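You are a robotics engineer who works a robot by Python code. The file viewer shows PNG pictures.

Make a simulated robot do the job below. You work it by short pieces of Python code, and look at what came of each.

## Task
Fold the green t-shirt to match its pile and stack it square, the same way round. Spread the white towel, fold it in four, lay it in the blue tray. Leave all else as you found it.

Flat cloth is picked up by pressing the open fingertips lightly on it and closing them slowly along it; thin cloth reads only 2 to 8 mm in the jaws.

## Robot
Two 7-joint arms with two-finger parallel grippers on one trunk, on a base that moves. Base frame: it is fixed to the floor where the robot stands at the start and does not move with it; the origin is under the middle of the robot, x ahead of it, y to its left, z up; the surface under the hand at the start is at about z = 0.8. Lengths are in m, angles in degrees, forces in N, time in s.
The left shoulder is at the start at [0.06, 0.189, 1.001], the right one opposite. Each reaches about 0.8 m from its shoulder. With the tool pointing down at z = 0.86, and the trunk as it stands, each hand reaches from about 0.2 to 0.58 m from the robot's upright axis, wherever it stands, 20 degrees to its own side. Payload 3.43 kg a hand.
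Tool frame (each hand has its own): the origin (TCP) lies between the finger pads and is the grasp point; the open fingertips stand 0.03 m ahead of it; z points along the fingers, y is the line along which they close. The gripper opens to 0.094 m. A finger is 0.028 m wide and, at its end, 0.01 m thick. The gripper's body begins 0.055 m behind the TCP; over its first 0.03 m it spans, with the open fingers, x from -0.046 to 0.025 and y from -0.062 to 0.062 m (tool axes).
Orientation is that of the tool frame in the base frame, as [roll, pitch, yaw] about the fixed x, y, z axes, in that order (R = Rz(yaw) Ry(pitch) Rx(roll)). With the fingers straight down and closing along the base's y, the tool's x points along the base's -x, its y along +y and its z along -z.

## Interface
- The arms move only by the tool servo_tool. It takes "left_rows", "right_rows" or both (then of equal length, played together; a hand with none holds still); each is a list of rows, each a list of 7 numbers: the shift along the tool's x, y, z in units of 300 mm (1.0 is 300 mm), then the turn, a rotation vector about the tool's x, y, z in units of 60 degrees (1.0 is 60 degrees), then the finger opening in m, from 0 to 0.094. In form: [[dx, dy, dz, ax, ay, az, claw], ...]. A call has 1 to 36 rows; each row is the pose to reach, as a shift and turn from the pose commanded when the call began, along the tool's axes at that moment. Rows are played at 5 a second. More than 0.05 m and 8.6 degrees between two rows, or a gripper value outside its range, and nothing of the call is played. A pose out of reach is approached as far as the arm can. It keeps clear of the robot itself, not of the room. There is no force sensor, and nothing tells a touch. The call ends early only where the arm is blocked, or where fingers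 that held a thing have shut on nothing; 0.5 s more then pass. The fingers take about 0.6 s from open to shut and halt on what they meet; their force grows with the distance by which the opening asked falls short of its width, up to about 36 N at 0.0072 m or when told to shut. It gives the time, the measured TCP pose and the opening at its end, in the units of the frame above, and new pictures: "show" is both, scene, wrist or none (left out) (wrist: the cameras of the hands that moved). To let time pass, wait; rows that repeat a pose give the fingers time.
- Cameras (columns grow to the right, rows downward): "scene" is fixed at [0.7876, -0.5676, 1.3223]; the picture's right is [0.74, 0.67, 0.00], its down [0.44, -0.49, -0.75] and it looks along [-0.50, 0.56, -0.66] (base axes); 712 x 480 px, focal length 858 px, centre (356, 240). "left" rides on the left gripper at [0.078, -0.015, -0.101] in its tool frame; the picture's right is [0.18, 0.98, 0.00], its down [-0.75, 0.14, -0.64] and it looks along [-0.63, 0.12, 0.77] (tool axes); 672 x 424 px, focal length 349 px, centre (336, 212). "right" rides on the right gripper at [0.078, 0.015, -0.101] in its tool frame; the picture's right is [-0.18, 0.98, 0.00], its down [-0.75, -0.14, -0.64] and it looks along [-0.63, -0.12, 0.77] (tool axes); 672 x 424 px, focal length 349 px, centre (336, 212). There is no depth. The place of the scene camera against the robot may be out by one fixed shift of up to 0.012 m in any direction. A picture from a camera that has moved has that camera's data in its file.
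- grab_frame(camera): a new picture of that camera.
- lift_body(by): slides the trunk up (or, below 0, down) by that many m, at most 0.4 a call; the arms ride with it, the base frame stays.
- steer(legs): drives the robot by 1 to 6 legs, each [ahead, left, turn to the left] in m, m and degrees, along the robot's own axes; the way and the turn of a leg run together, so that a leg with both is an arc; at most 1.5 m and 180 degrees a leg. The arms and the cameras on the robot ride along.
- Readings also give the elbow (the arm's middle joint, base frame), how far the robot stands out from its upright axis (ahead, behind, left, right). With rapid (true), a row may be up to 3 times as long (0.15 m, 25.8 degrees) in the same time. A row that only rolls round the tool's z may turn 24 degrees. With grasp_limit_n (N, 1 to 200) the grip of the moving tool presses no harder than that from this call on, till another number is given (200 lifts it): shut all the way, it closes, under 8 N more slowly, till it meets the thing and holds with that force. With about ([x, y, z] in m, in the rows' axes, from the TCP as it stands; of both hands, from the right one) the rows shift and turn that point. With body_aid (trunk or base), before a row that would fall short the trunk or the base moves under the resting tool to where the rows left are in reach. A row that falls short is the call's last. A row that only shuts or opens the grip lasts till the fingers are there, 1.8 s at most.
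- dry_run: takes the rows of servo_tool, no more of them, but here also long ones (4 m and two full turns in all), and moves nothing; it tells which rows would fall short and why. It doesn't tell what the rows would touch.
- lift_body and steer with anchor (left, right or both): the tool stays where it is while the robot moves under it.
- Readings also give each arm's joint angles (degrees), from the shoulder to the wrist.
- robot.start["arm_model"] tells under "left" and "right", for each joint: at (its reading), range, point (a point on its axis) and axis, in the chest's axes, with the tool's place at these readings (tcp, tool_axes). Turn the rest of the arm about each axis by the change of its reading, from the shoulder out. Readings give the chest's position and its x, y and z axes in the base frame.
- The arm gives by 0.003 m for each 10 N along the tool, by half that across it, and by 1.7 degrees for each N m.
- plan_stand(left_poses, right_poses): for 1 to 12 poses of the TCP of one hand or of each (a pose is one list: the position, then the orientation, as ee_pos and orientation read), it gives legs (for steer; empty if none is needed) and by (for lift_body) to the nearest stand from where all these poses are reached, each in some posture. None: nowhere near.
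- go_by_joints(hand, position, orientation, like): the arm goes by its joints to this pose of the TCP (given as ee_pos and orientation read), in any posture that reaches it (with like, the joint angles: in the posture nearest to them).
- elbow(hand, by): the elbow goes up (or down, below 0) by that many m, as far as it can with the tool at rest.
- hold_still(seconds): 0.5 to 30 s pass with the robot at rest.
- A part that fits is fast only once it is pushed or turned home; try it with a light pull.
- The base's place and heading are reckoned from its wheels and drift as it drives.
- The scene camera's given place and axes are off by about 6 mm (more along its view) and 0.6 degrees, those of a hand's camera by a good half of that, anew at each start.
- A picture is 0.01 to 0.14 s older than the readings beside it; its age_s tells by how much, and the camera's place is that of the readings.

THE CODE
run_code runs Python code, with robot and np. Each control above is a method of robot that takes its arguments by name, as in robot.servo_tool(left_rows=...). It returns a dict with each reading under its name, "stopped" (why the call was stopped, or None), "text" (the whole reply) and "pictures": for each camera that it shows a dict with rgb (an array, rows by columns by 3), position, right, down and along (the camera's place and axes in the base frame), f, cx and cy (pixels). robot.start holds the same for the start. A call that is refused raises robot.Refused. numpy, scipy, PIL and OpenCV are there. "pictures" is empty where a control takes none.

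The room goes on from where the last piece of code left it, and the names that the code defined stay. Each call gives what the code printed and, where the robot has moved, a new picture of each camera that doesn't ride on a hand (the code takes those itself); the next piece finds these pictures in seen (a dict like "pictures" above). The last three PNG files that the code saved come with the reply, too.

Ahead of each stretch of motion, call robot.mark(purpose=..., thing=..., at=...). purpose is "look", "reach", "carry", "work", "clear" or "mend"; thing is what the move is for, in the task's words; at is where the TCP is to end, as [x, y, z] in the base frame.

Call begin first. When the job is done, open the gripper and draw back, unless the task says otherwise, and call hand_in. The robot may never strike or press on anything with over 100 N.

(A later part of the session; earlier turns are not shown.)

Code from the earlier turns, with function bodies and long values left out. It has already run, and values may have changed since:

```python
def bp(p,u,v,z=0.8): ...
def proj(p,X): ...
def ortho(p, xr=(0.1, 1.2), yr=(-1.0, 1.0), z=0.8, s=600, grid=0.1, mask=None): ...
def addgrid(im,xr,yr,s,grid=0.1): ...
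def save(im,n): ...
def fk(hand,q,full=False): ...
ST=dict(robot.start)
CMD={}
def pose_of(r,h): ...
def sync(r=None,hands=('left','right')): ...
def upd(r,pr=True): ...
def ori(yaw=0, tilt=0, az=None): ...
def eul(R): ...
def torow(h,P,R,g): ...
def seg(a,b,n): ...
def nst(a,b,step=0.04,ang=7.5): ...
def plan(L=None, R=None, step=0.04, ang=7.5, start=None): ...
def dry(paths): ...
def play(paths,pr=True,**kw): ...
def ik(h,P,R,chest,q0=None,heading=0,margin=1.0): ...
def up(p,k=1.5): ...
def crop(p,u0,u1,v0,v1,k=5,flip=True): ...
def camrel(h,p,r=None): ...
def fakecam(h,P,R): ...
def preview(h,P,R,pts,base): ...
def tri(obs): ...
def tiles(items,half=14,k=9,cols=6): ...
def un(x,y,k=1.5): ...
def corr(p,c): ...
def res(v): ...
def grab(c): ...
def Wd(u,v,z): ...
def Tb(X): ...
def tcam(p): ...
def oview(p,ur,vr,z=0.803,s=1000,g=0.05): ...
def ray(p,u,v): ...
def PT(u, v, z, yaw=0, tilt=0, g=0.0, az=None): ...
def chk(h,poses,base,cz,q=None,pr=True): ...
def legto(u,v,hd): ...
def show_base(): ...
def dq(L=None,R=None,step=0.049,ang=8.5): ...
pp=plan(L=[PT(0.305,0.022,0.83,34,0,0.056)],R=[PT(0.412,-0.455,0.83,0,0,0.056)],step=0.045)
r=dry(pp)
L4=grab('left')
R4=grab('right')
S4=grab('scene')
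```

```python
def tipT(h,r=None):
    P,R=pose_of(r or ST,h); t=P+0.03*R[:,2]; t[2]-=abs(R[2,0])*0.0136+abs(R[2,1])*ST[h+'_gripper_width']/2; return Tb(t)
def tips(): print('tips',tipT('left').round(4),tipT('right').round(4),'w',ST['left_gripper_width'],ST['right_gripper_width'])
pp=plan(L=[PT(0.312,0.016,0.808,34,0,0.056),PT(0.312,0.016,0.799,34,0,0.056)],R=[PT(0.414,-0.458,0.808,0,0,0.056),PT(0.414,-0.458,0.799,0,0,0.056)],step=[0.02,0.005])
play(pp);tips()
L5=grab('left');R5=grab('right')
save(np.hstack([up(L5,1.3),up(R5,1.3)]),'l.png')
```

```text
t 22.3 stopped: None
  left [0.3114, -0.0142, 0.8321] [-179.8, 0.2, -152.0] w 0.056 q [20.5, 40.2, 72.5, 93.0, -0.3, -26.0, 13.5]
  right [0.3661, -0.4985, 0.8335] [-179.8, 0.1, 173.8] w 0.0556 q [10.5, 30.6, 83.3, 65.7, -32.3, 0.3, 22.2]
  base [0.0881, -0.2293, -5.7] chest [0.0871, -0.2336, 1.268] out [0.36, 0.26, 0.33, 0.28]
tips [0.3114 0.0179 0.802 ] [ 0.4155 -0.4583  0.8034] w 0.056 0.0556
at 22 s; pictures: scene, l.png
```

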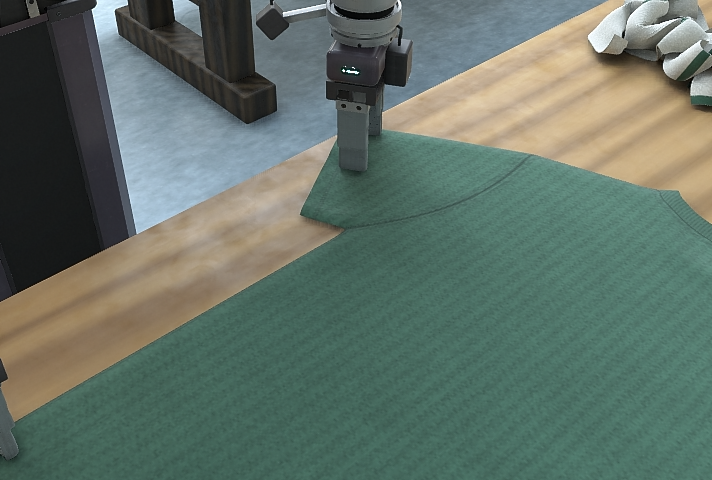

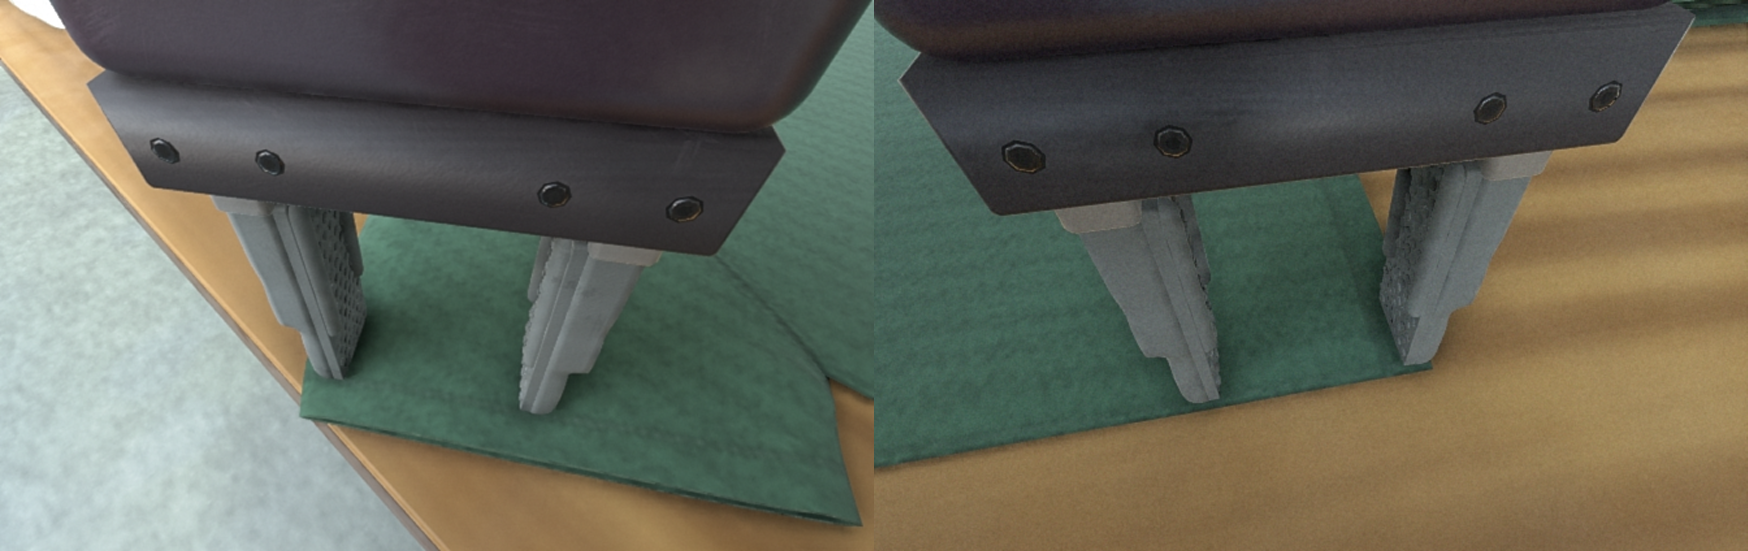

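```python
robot.mark(purpose='work',thing='green t-shirt: fold the near side in',at=[float(x) for x in PT(0.68,0.016,0.815,-34)[0]])
a={'left':seg(CMD['left'],PT(0.312,0.016,0.800,34,0,0.0),8),'right':seg(CMD['right'],PT(0.414,-0.434,0.801,0,0,0.0),8)}
for h in a: a[h].append(a[h][-1])
play(a);tips()
pp=plan(L=[PT(0.335,0.016,0.845,28,0,0)],R=[PT(0.424,-0.434,0.825,0,0,0)],step=0.016)
play(pp);tips()
L5=grab('left');R5=grab('right')
save(np.hstack([up(L5,1.3),up(R5,1.3)]),'l.png')
```

```text
t 24.2 stopped: None
  left [0.3117, -0.0144, 0.8323] [-179.8, 0.0, -152.0] w 0.0076 q [20.6, 40.1, 72.4, 93.1, -0.5, -25.7, 13.6]
  right [0.3691, -0.4753, 0.8337] [-179.7, 0.2, 174.0] w 0.0056 q [5.1, 29.0, 85.6, 64.7, -29.3, 0.5, 24.4]
  base [0.0881, -0.2294, -5.7] chest [0.0876, -0.2339, 1.2676] out [0.36, 0.26, 0.33, 0.27]
tips [0.3116 0.0176 0.8023] [ 0.4161 -0.435   0.8036] w 0.0076 0.0056
t 26.3 stopped: None
  left [0.3345, -0.0175, 0.8754] [-179.9, 0.0, -157.9] w 0.0042 q [17.6, 30.3, 68.3, 101.5, -0.4, -20.2, 10.7]
  right [0.3782, -0.4754, 0.8553] [-179.8, 0.1, 174.0] w 0.0036 q [4.8, 27.7, 78.4, 73.4, -28.8, 0.4, 24.2]
  base [0.0881, -0.2293, -5.6] chest [0.0883, -0.2337, 1.2675] out [0.36, 0.26, 0.32, 0.27]
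tips [0.3346 0.0169 0.8454] [ 0.4251 -0.4341  0.8253] w 0.0042 0.0036
at 26 s; pictures: scene, l.png
```

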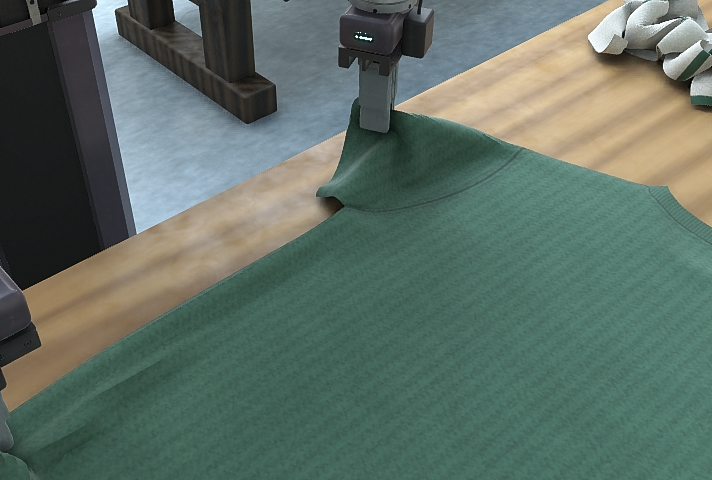

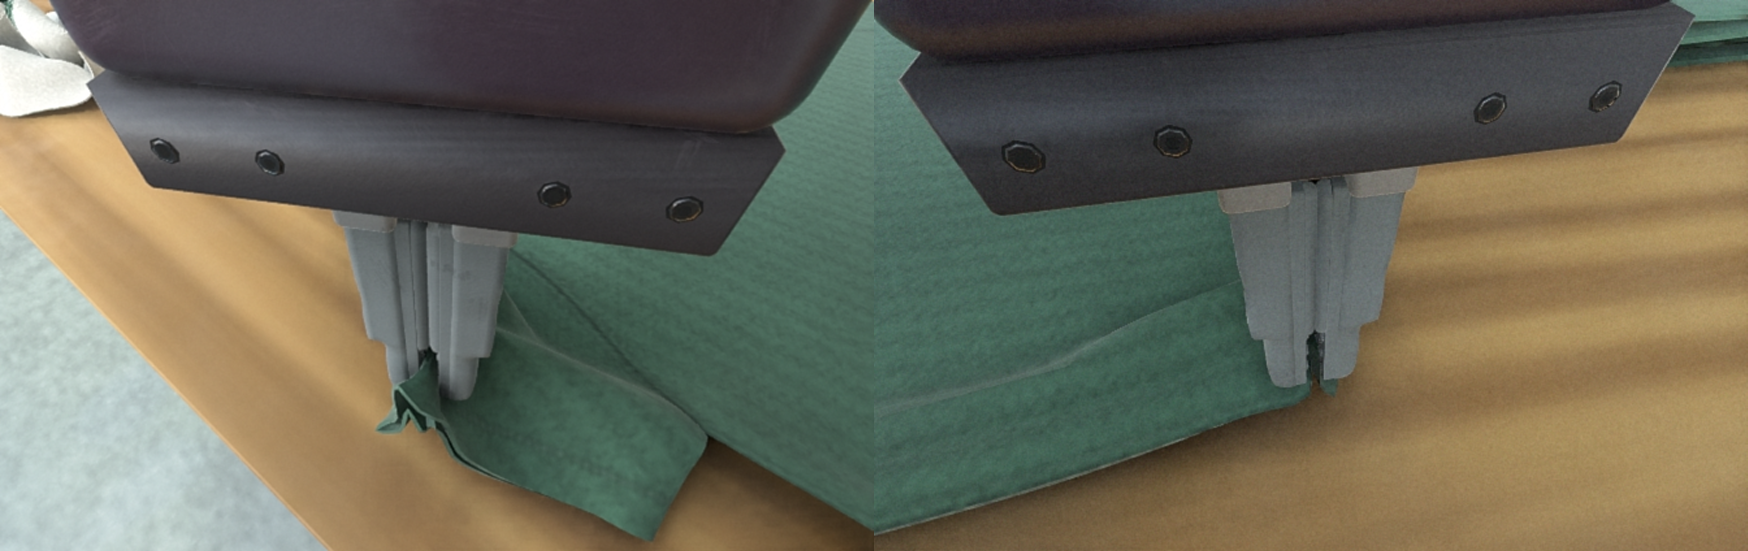

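```python
Lw=[PT(0.375,0.018,0.895,20,0),PT(0.435,0.02,0.94,10,0),PT(0.51,0.02,0.96,-2,0),PT(0.58,0.02,0.935,-14,0),PT(0.635,0.02,0.885,-24,0),PT(0.672,0.018,0.835,-30,0)]
Rw=[PT(0.443,-0.436,0.85),PT(0.472,-0.438,0.87,0,-2),PT(0.508,-0.44,0.88,0,-5),PT(0.542,-0.44,0.87,0,-9),PT(0.567,-0.44,0.847,0,-12),PT(0.582,-0.44,0.825,0,-15)]
pp=plan(L=Lw,R=Rw,step=0.028);r=dry(pp)
if 'every row' in r['text']: play(pp);tips()
def look(ur=(0.25,1.05),vr=(-0.6,0.3),z=0.806,s=900):
    global Lp,Rp,Sp
    Lp=grab('left');Rp=grab('right');Sp=grab('scene')
    save(np.hstack([up(Lp,1.2),up(Rp,1.2)]),'l.png')
    save(oview(Sp,ur,vr,z,s),'o.png')
look((0.35,0.85),(-0.5,0.3),s=1300)
```

```text
every row is in reach
t 31.1 stopped: None
  left [0.669, -0.0508, 0.8661] [179.9, 0.1, 143.9] w 0.0042 q [6.0, 86.6, -8.8, 68.4, 0.0, 33.7, -36.3]
  right [0.542, -0.498, 0.8586] [-179.9, -14.8, 174.1] w 0.0036 q [3.4, 85.2, -9.1, 77.8, -1.4, 40.6, -2.2]
  base [0.0881, -0.2293, -5.6] chest [0.0899, -0.2338, 1.2684] out [0.61, 0.26, 0.29, 0.27]
tips [0.6707 0.0183 0.8361] [ 0.5827 -0.4397  0.8261] w 0.0042 0.0036
at 31 s; pictures: scene, l.png, o.png
```

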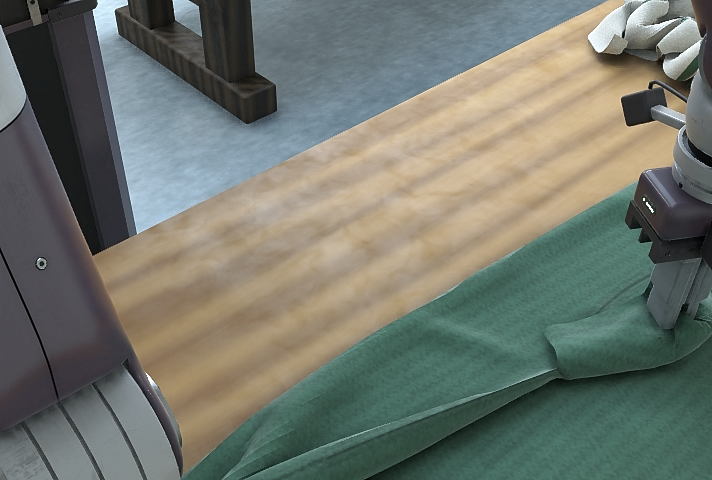

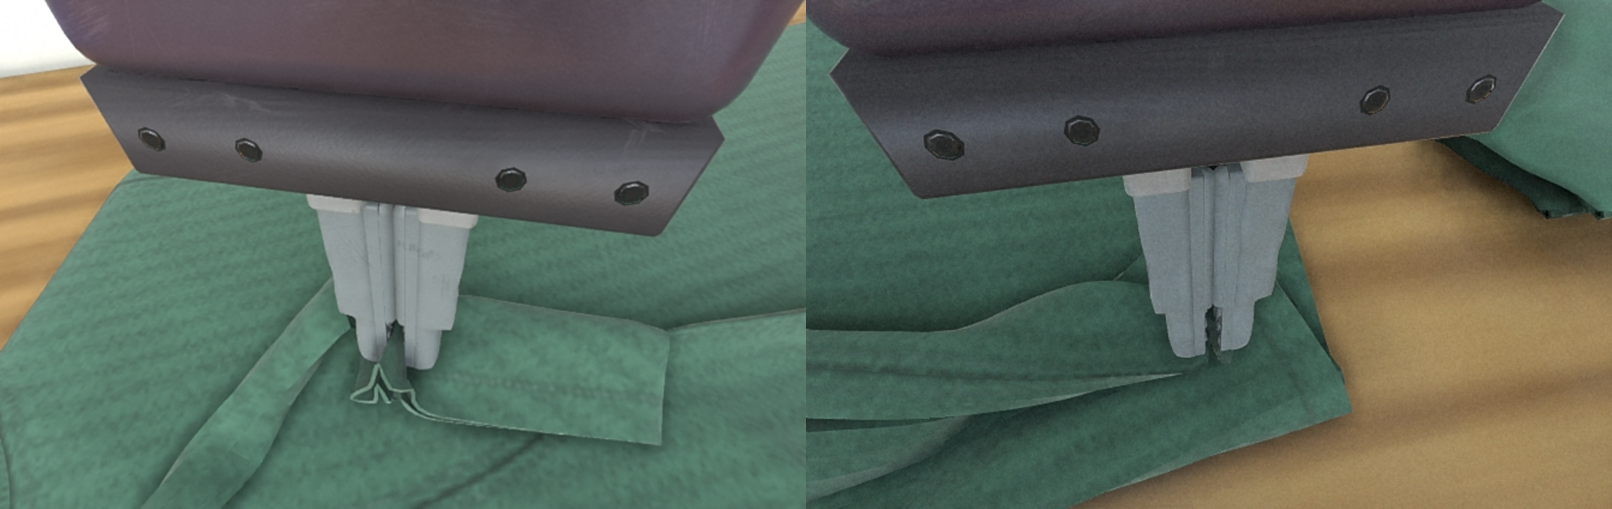

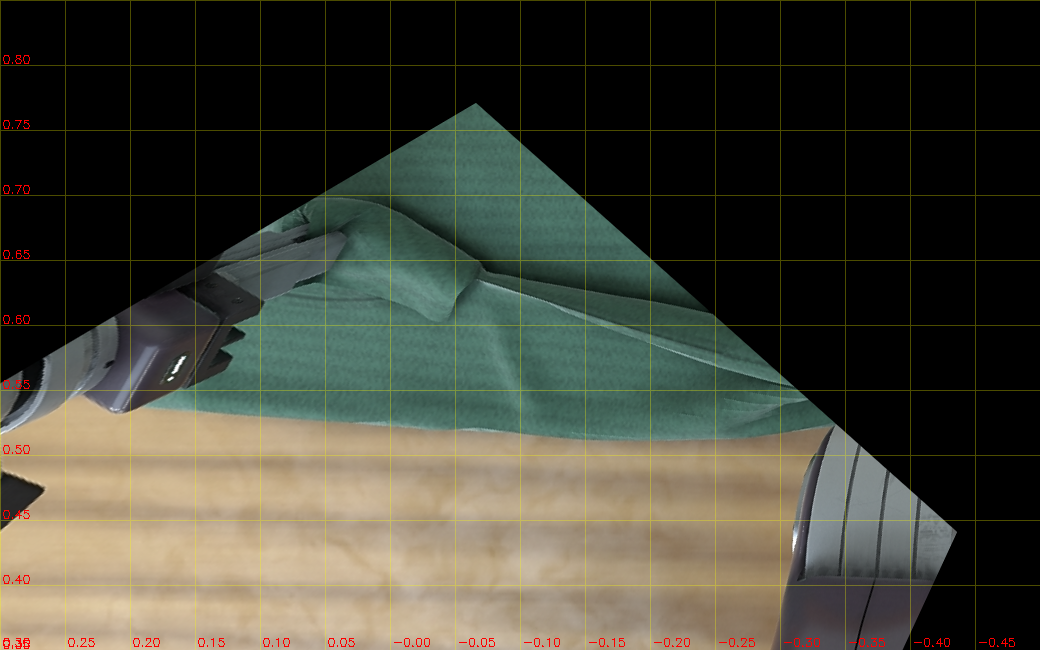

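```python
save(np.hstack([oview(Lp,(0.45,0.9),(-0.25,0.3),0.806,1400),oview(Rp,(0.45,0.9),(-0.7,-0.15),0.806,1400)]),'o.png')
save(up(Rp,2.2),'r.png');save(up(Lp,2.2),'l.png')
```

```text
at 31 s; pictures: o.png, r.png, l.png
```

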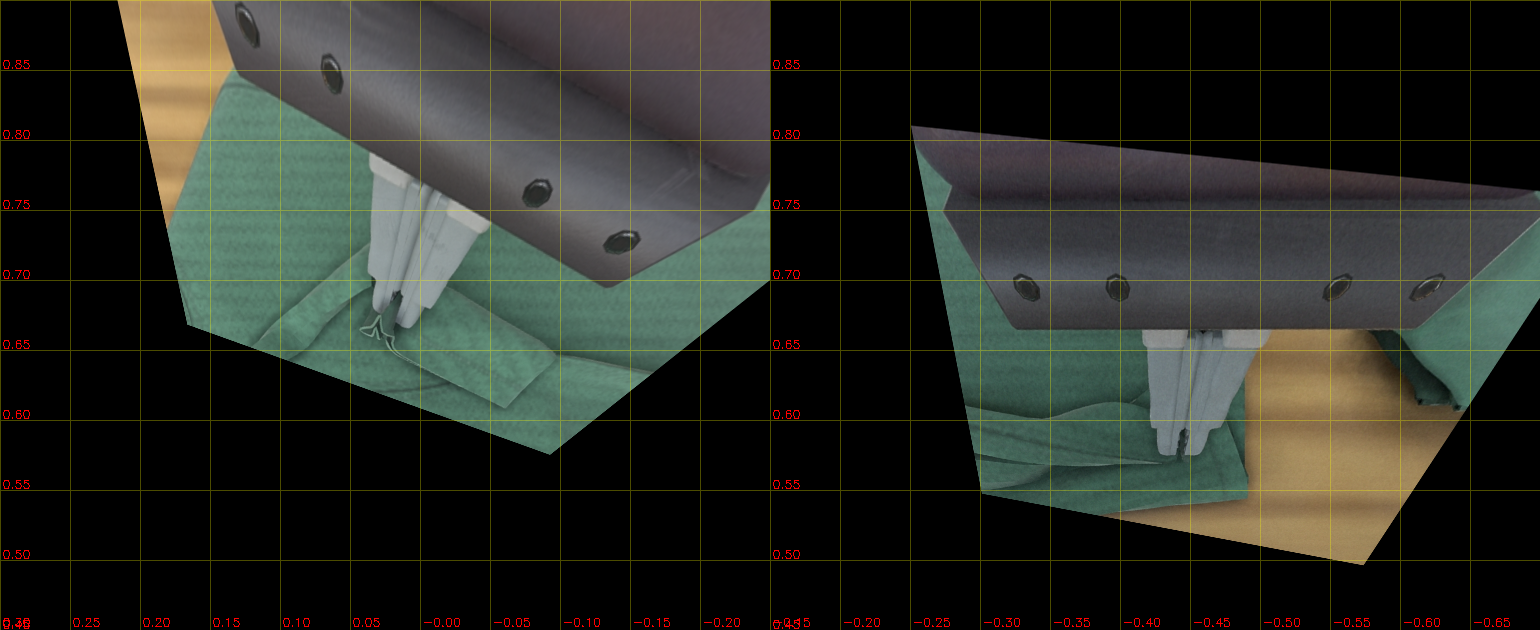

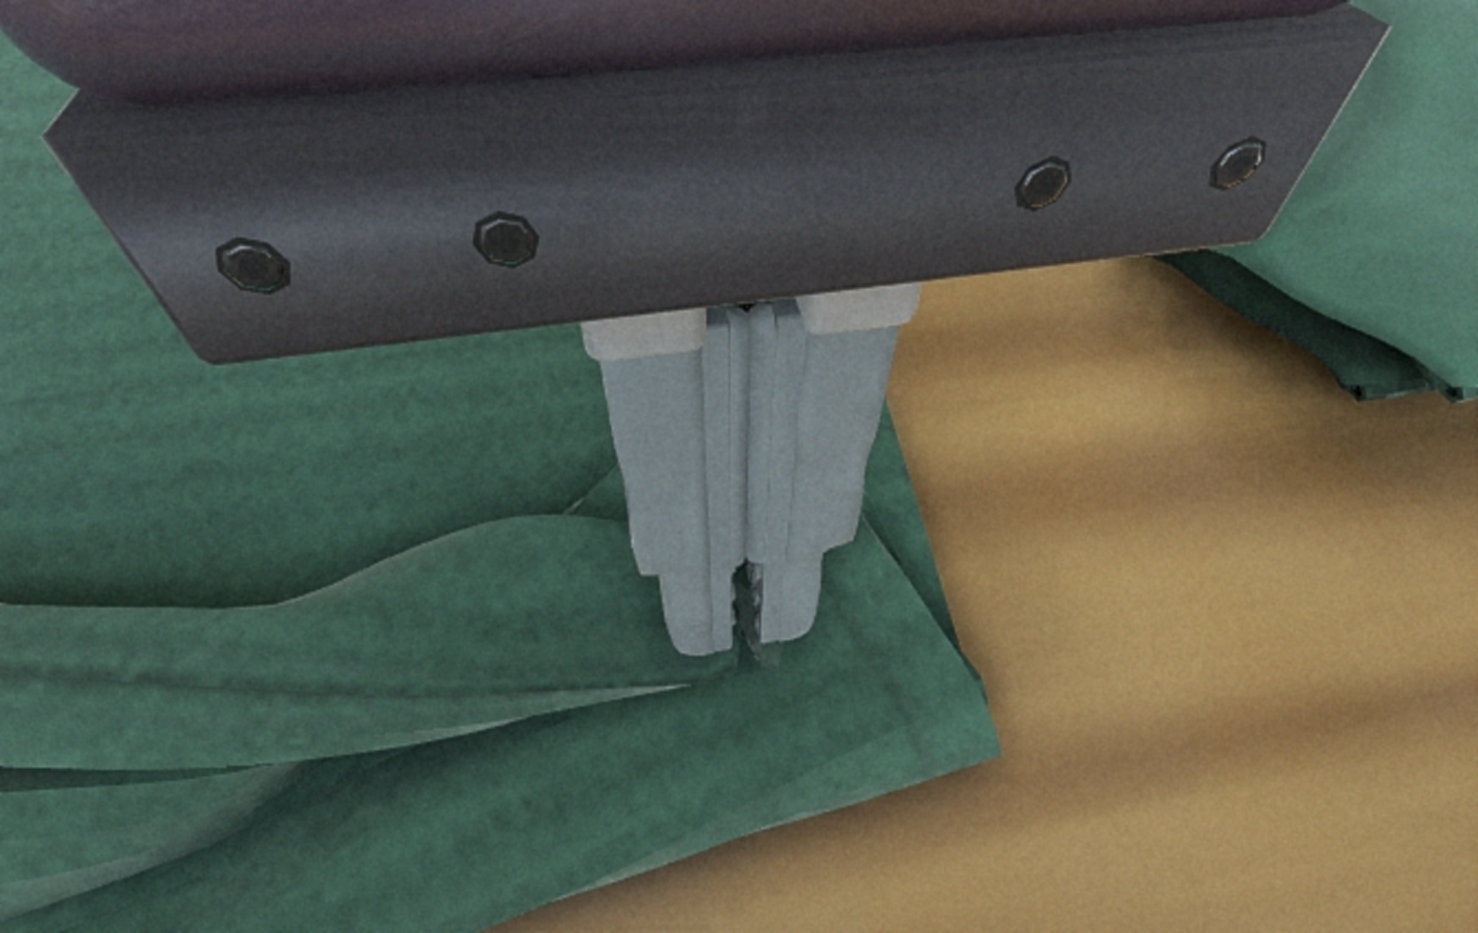

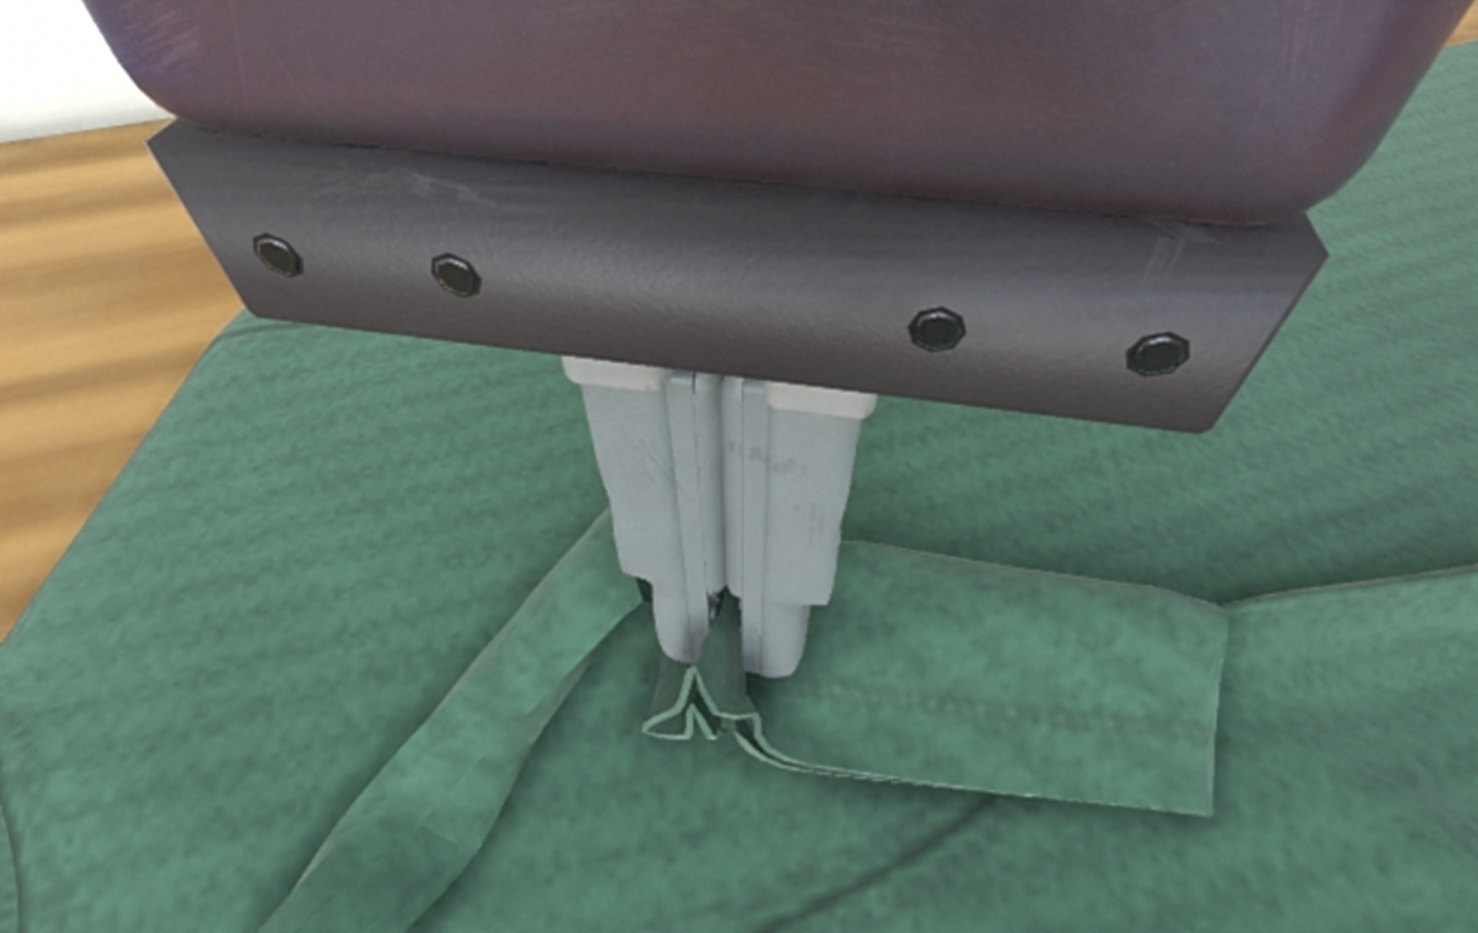

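```python
robot.mark(purpose='mend',thing='green t-shirt: lay the near fold 3 cm shorter',at=[float(x) for x in PT(0.61,0.005,0.86,50)[0]])
Lw=[PT(0.61,0.016,0.885,-10,0),PT(0.54,0.014,0.93,15,0),PT(0.465,0.012,0.945,40,-5,0,0)]
Rw=[PT(0.55,-0.44,0.85,-20,-12,0,0),PT(0.515,-0.442,0.866,-45,-8,0,0),PT(0.482,-0.444,0.86,-65,-5,0,0)]
pp=plan(L=Lw,R=Rw,step=0.035,ang=8.3);r=dry(pp)
if 'every row' in r['text']: play(pp);tips()
look((0.35,0.85),(-0.5,0.3),s=1300)
```

```text
every row is in reach
t 34.1 stopped: None
  left [0.4656, -0.0354, 0.9764] [176.7, -3.8, -145.9] w 0.0042 q [8.5, 46.9, 6.3, 123.1, -5.4, 8.5, 36.7]
  right [0.4377, -0.4908, 0.8912] [-175.4, -2.1, 108.9] w 0.0036 q [5.4, 64.0, 5.2, 112.0, -7.4, 3.9, 67.2]
  base [0.0881, -0.2293, -5.6] chest [0.0893, -0.2337, 1.2733] out [0.45, 0.26, 0.29, 0.27]
tips [0.4641 0.0127 0.9455] [ 0.4832 -0.4432  0.8607] w 0.0042 0.0036
at 35 s; pictures: scene, l.png, o.png
```

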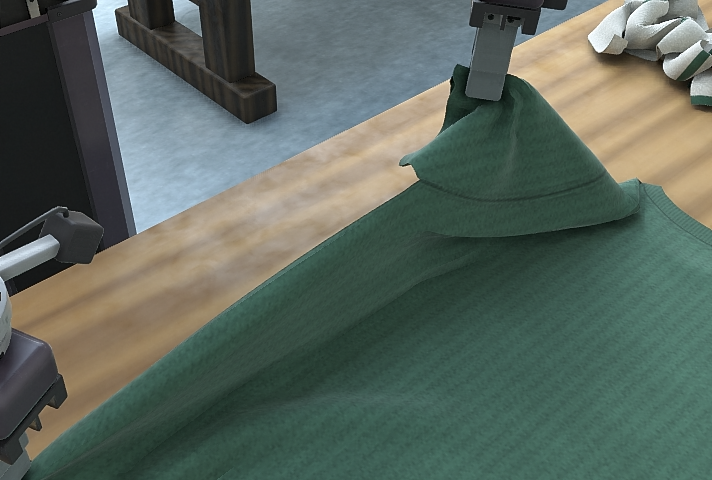

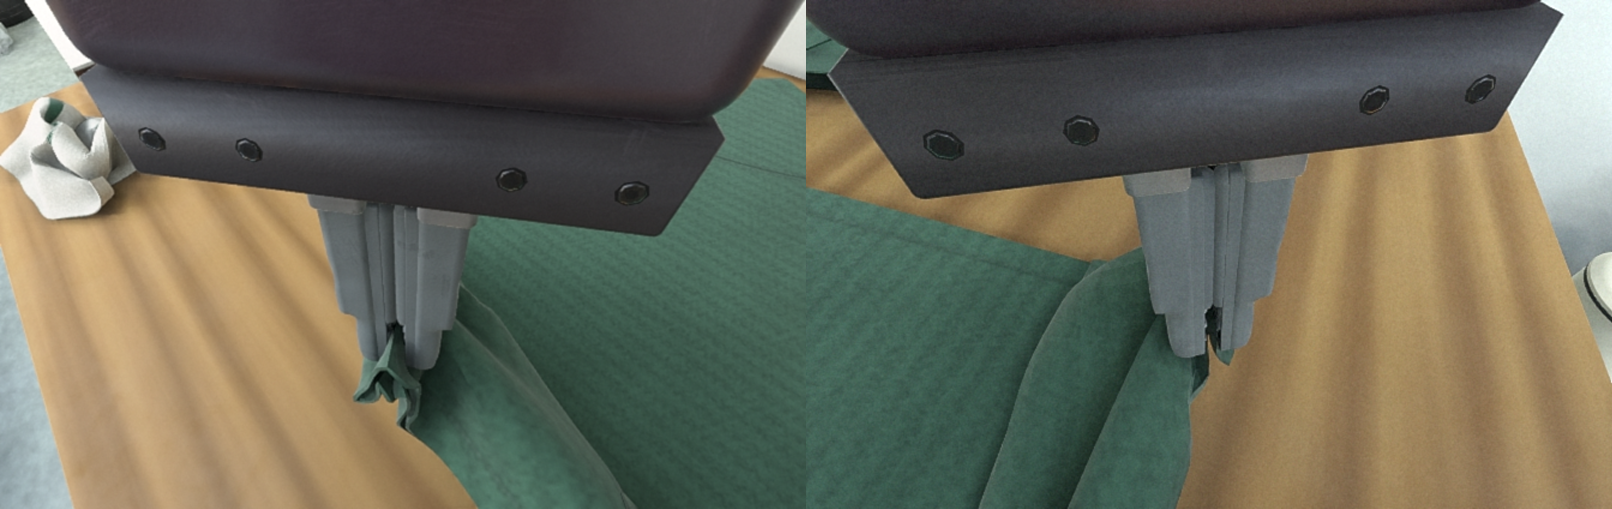

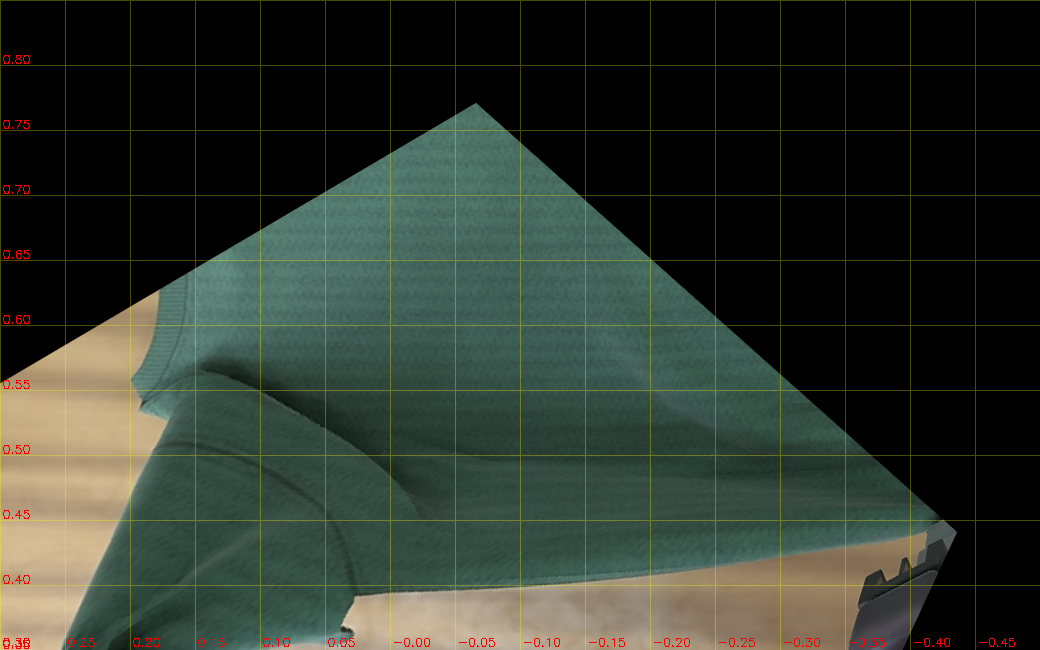

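```python
save(np.hstack([oview(Lp,(0.35,1.05),(-0.25,0.45),0.803,1100),oview(Rp,(0.35,1.05),(-0.8,-0.1),0.803,1100)]),'o.png')
save(up(Rp,2.0),'r.png');save(crop(Sp,380,712,0,300,3,False),'s.png')
```

```text
at 35 s; pictures: o.png, r.png, s.png
```

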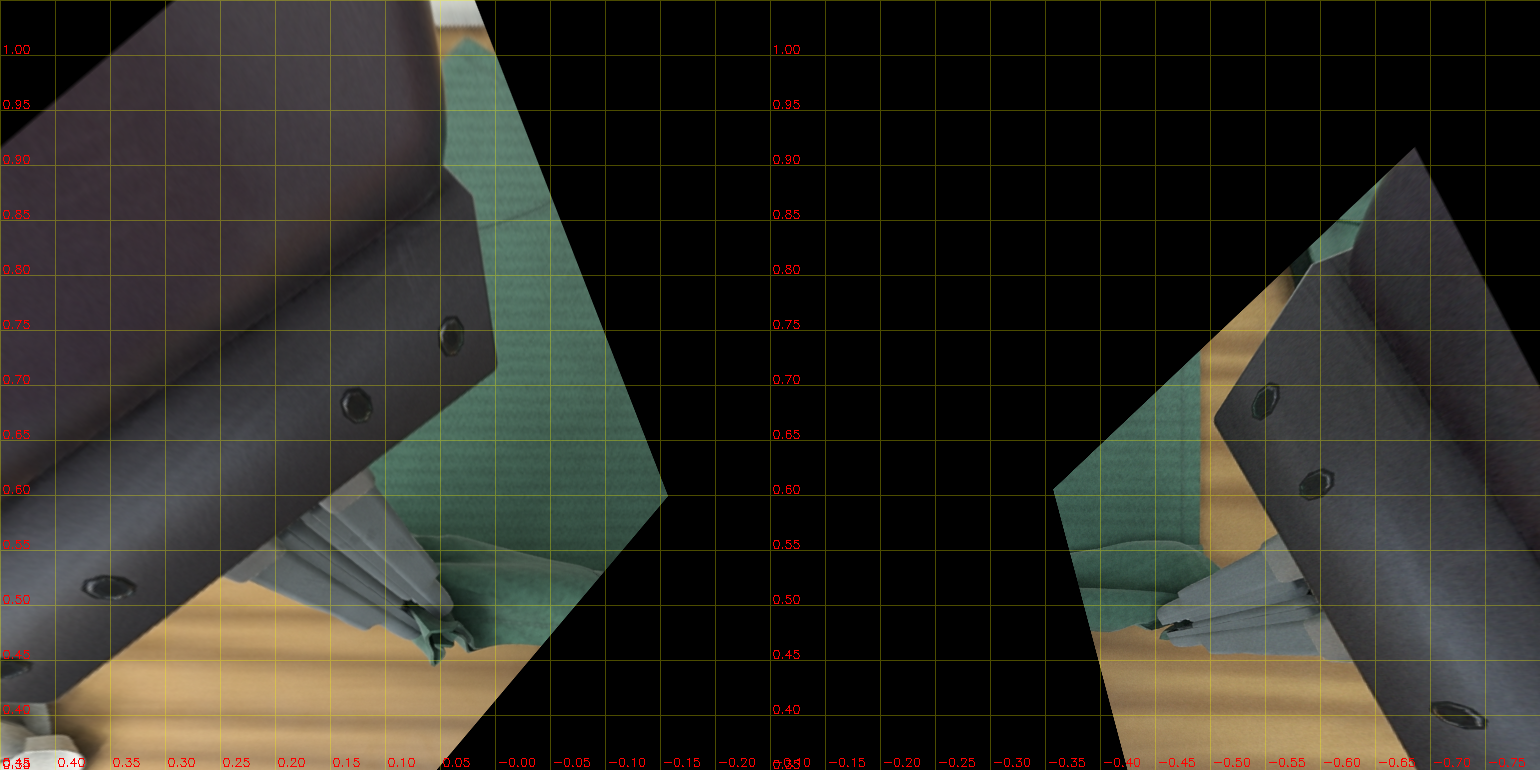

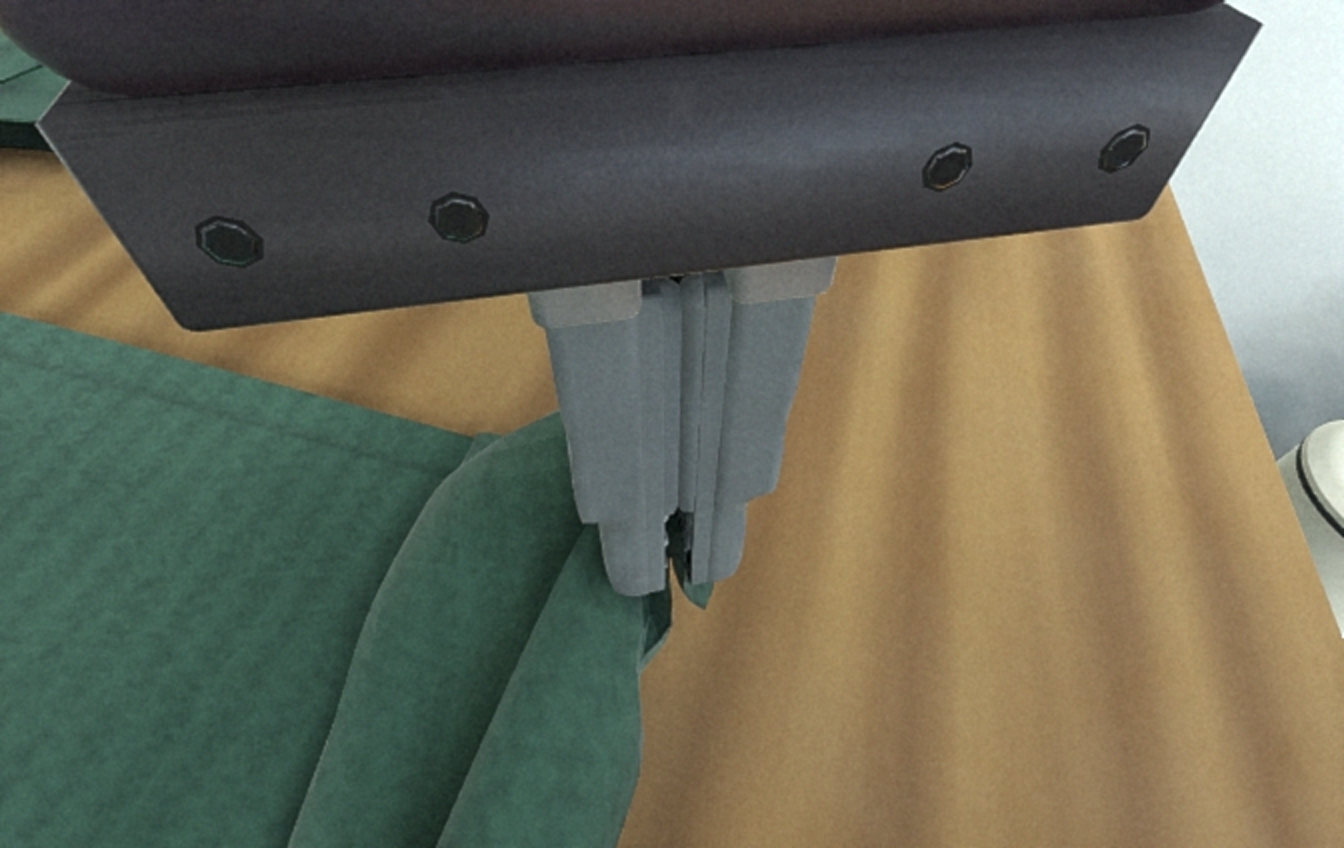

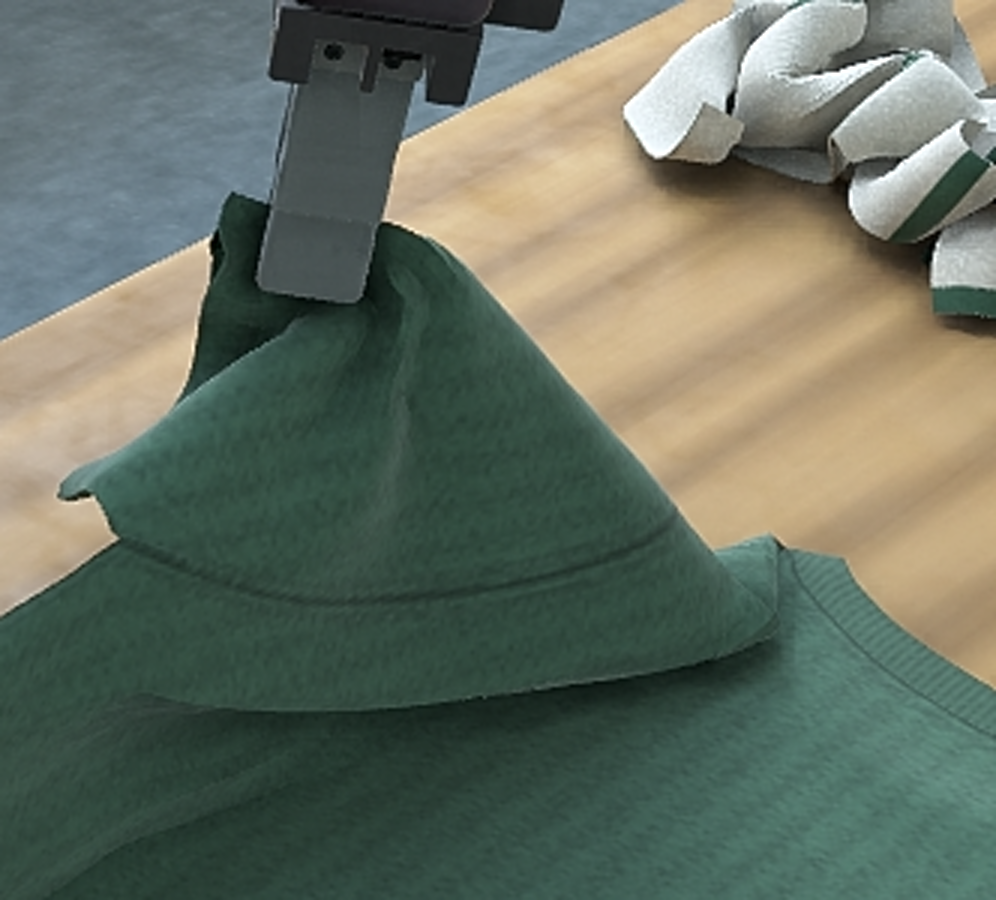

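```python
Lw=[PT(0.395,0.012,0.93,45,-5,0,0)]
Rw=[PT(0.447,-0.45,0.862,-70,-5,0,0)]
pp=plan(L=Lw,R=Rw,step=0.025,ang=8.3);r=dry(pp)
if 'every row' in r['text']: play(pp);tips()
look((0.35,0.85),(-0.5,0.3),s=1300)
```

```text
every row is in reach
t 36.5 stopped: None
  left [0.3956, -0.0279, 0.9619] [176.6, -3.6, -141.0] w 0.0042 q [11.1, 23.3, 47.4, 111.9, -21.7, 2.2, 55.4]
  right [0.4024, -0.4936, 0.8926] [-175.3, -1.7, 104.0] w 0.0036 q [7.2, 46.8, 35.2, 100.9, -18.6, 2.0, 81.5]
  base [0.0881, -0.2293, -5.6] chest [0.0892, -0.2337, 1.2732] out [0.42, 0.26, 0.29, 0.28]
tips [0.3938 0.0128 0.931 ] [ 0.4484 -0.4496  0.8622] w 0.0042 0.0036
at 37 s; pictures: scene, l.png, o.png
```

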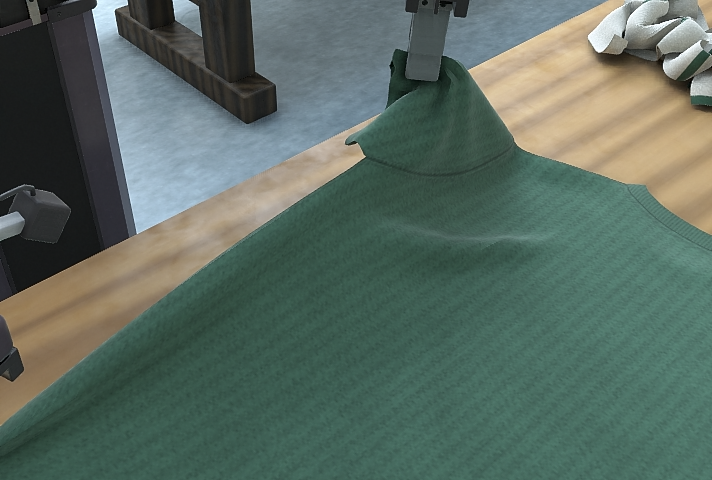

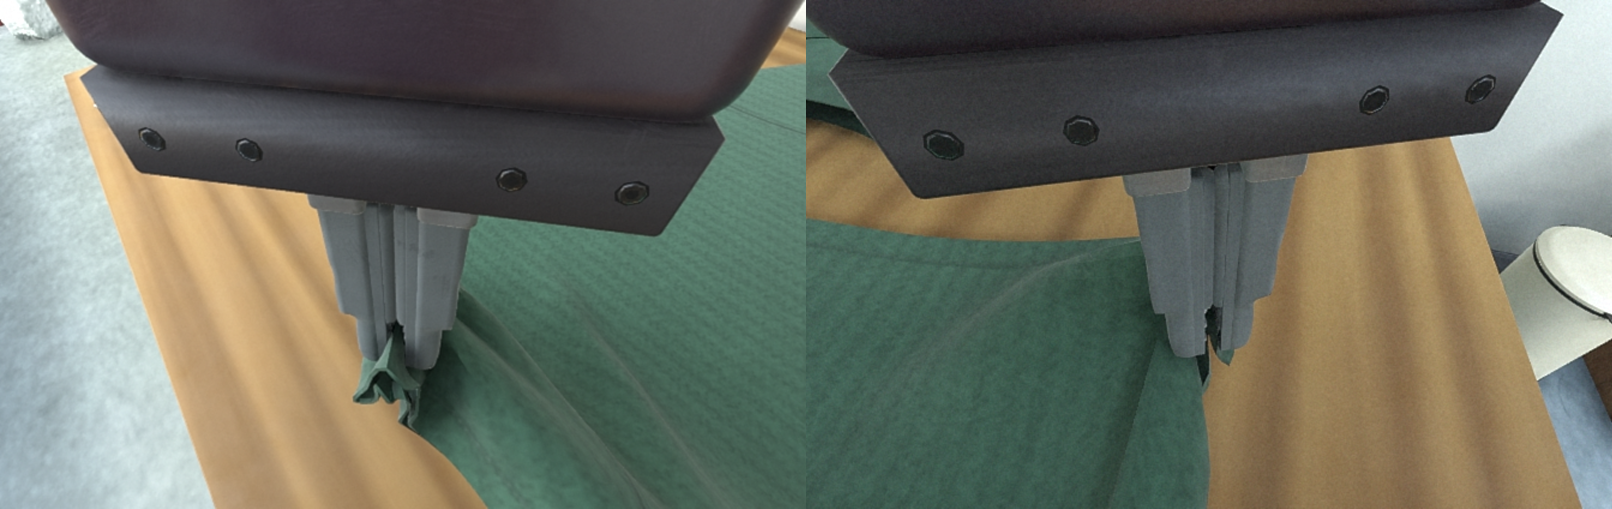

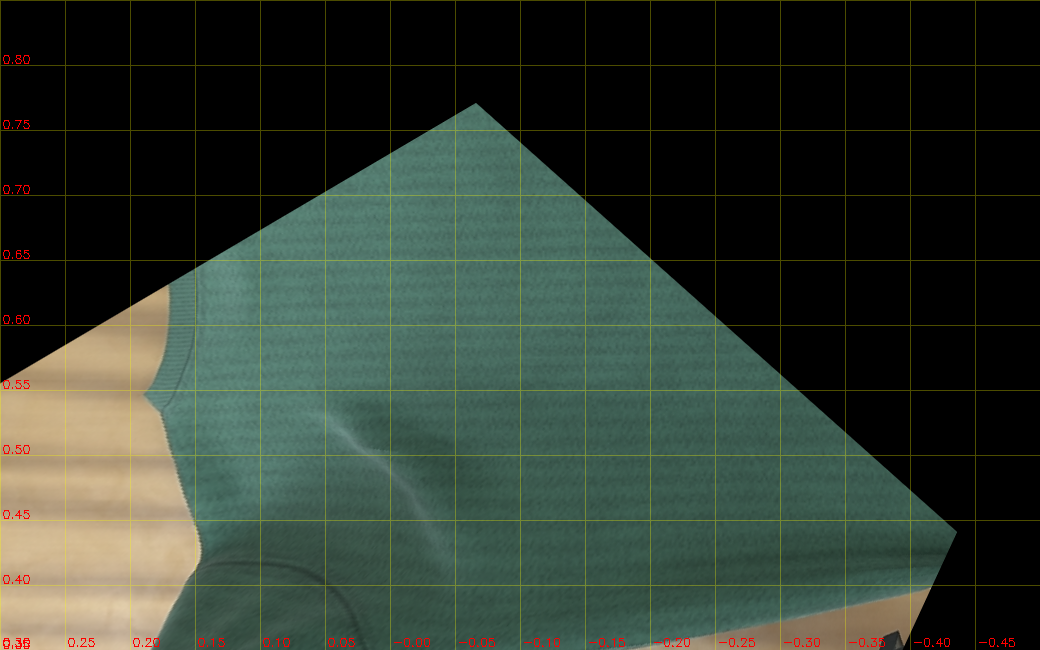

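```python
robot.mark(purpose='work',thing='green t-shirt: fold the near side in',at=[float(x) for x in PT(0.59,0.01,0.85,55,-20,0,0)[0]])
Lw=[PT(0.46,0.014,0.928,48,-10,0,0),PT(0.525,0.014,0.905,52,-18,0,0),PT(0.58,0.012,0.862,55,-25,0,0)]
Rw=[PT(0.475,-0.45,0.86,-75,-12,0,-15),PT(0.502,-0.45,0.853,-80,-20,0,-25),PT(0.527,-0.45,0.84,-85,-28,0,-35)]
pp=plan(L=Lw,R=Rw,step=0.025,ang=8.3);r=dry(pp)
if 'every row' in r['text']: play(pp);tips()
look((0.35,0.85),(-0.5,0.3),s=1300)
```

```text
left hand would fall short: row 9 (row 9: joint 3, 6 at its end (1 is at the shoulder); short by 0.014 m and 2.0 degrees; no clear posture reaches the last pose from here; it does with the base 0.1 m ahead and 0.0 to the left; it does with the tool turned by [-9.0, -11.0, 4.0] degrees about the base axes; with body_aid the robot looks for a place from which the rows are in reach)
at 38 s; pictures: scene, l.png, o.png
```

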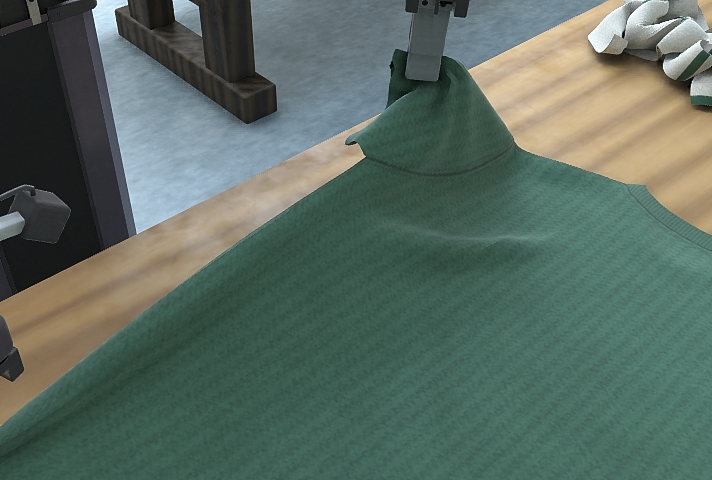

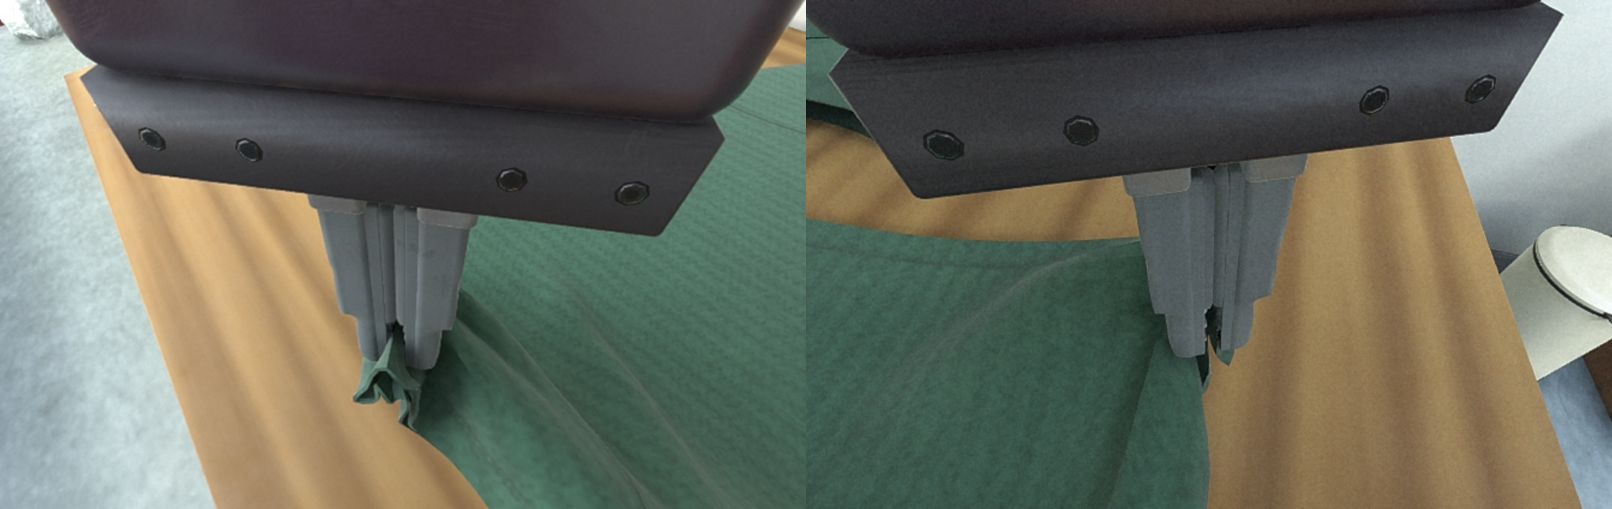

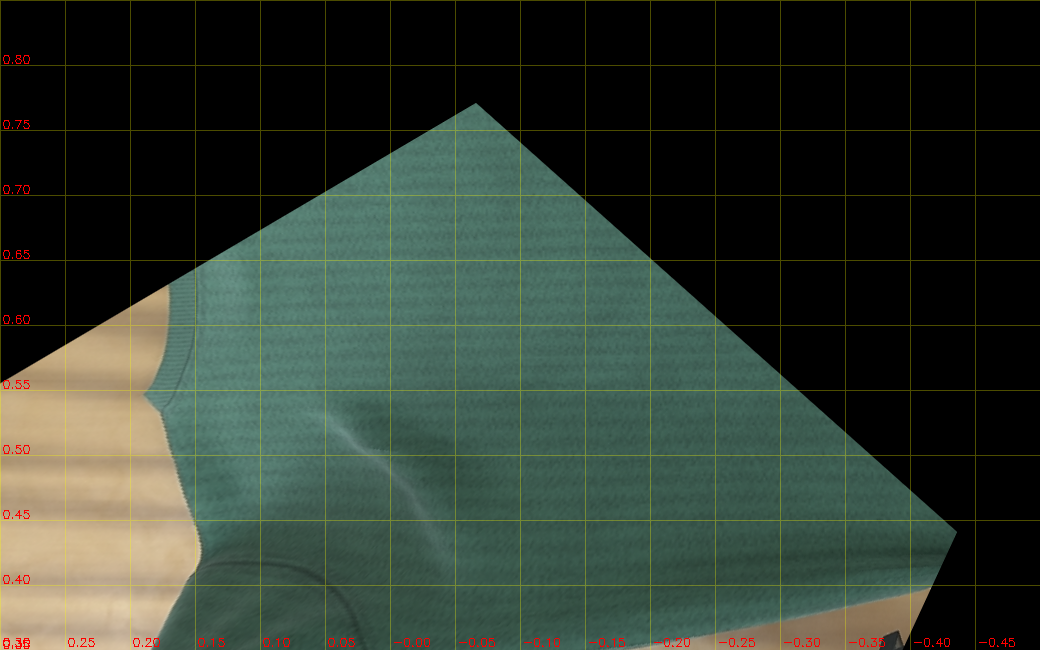

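```python
def go(L=None,R=None,step=0.03,ang=8.3,pr=False,**kw):
    pp=plan(L=L,R=R,step=step,ang=ang)
    return gop(pp,pr,**kw)
def gop(pp,pr=False,**kw):
    n=len(next(iter(pp.values())))
    idx=list(range(n)) if n<=36 else sorted(set(np.linspace(0,n-1,36).round().astype(int)))
    t=robot.dry_run(**{h+'_rows':[torow(h,*p[i]) for i in idx] for h,p in pp.items()})['text']
    if 'every row' not in t: print('NOT PLAYED:',t); return False
    r=play(pp,pr,**kw); print('rows',n,'t',r['time'],'stopped',r['stopped']); tips(); return not r['stopped']
Lw=[PT(0.46,0.014,0.928,48,-8,0,0),PT(0.525,0.014,0.905,52,-13,0,0),PT(0.58,0.012,0.862,55,-17,0,0)]
go(Lw,Rw,0.025)
look((0.35,0.85),(-0.5,0.3),s=1300)
```

```text
rows 9 t 44.5 stopped None
tips [0.5798 0.0129 0.862 ] [ 0.5287 -0.4498  0.8397] w 0.0042 0.0036
at 45 s; pictures: scene, l.png, o.png
```

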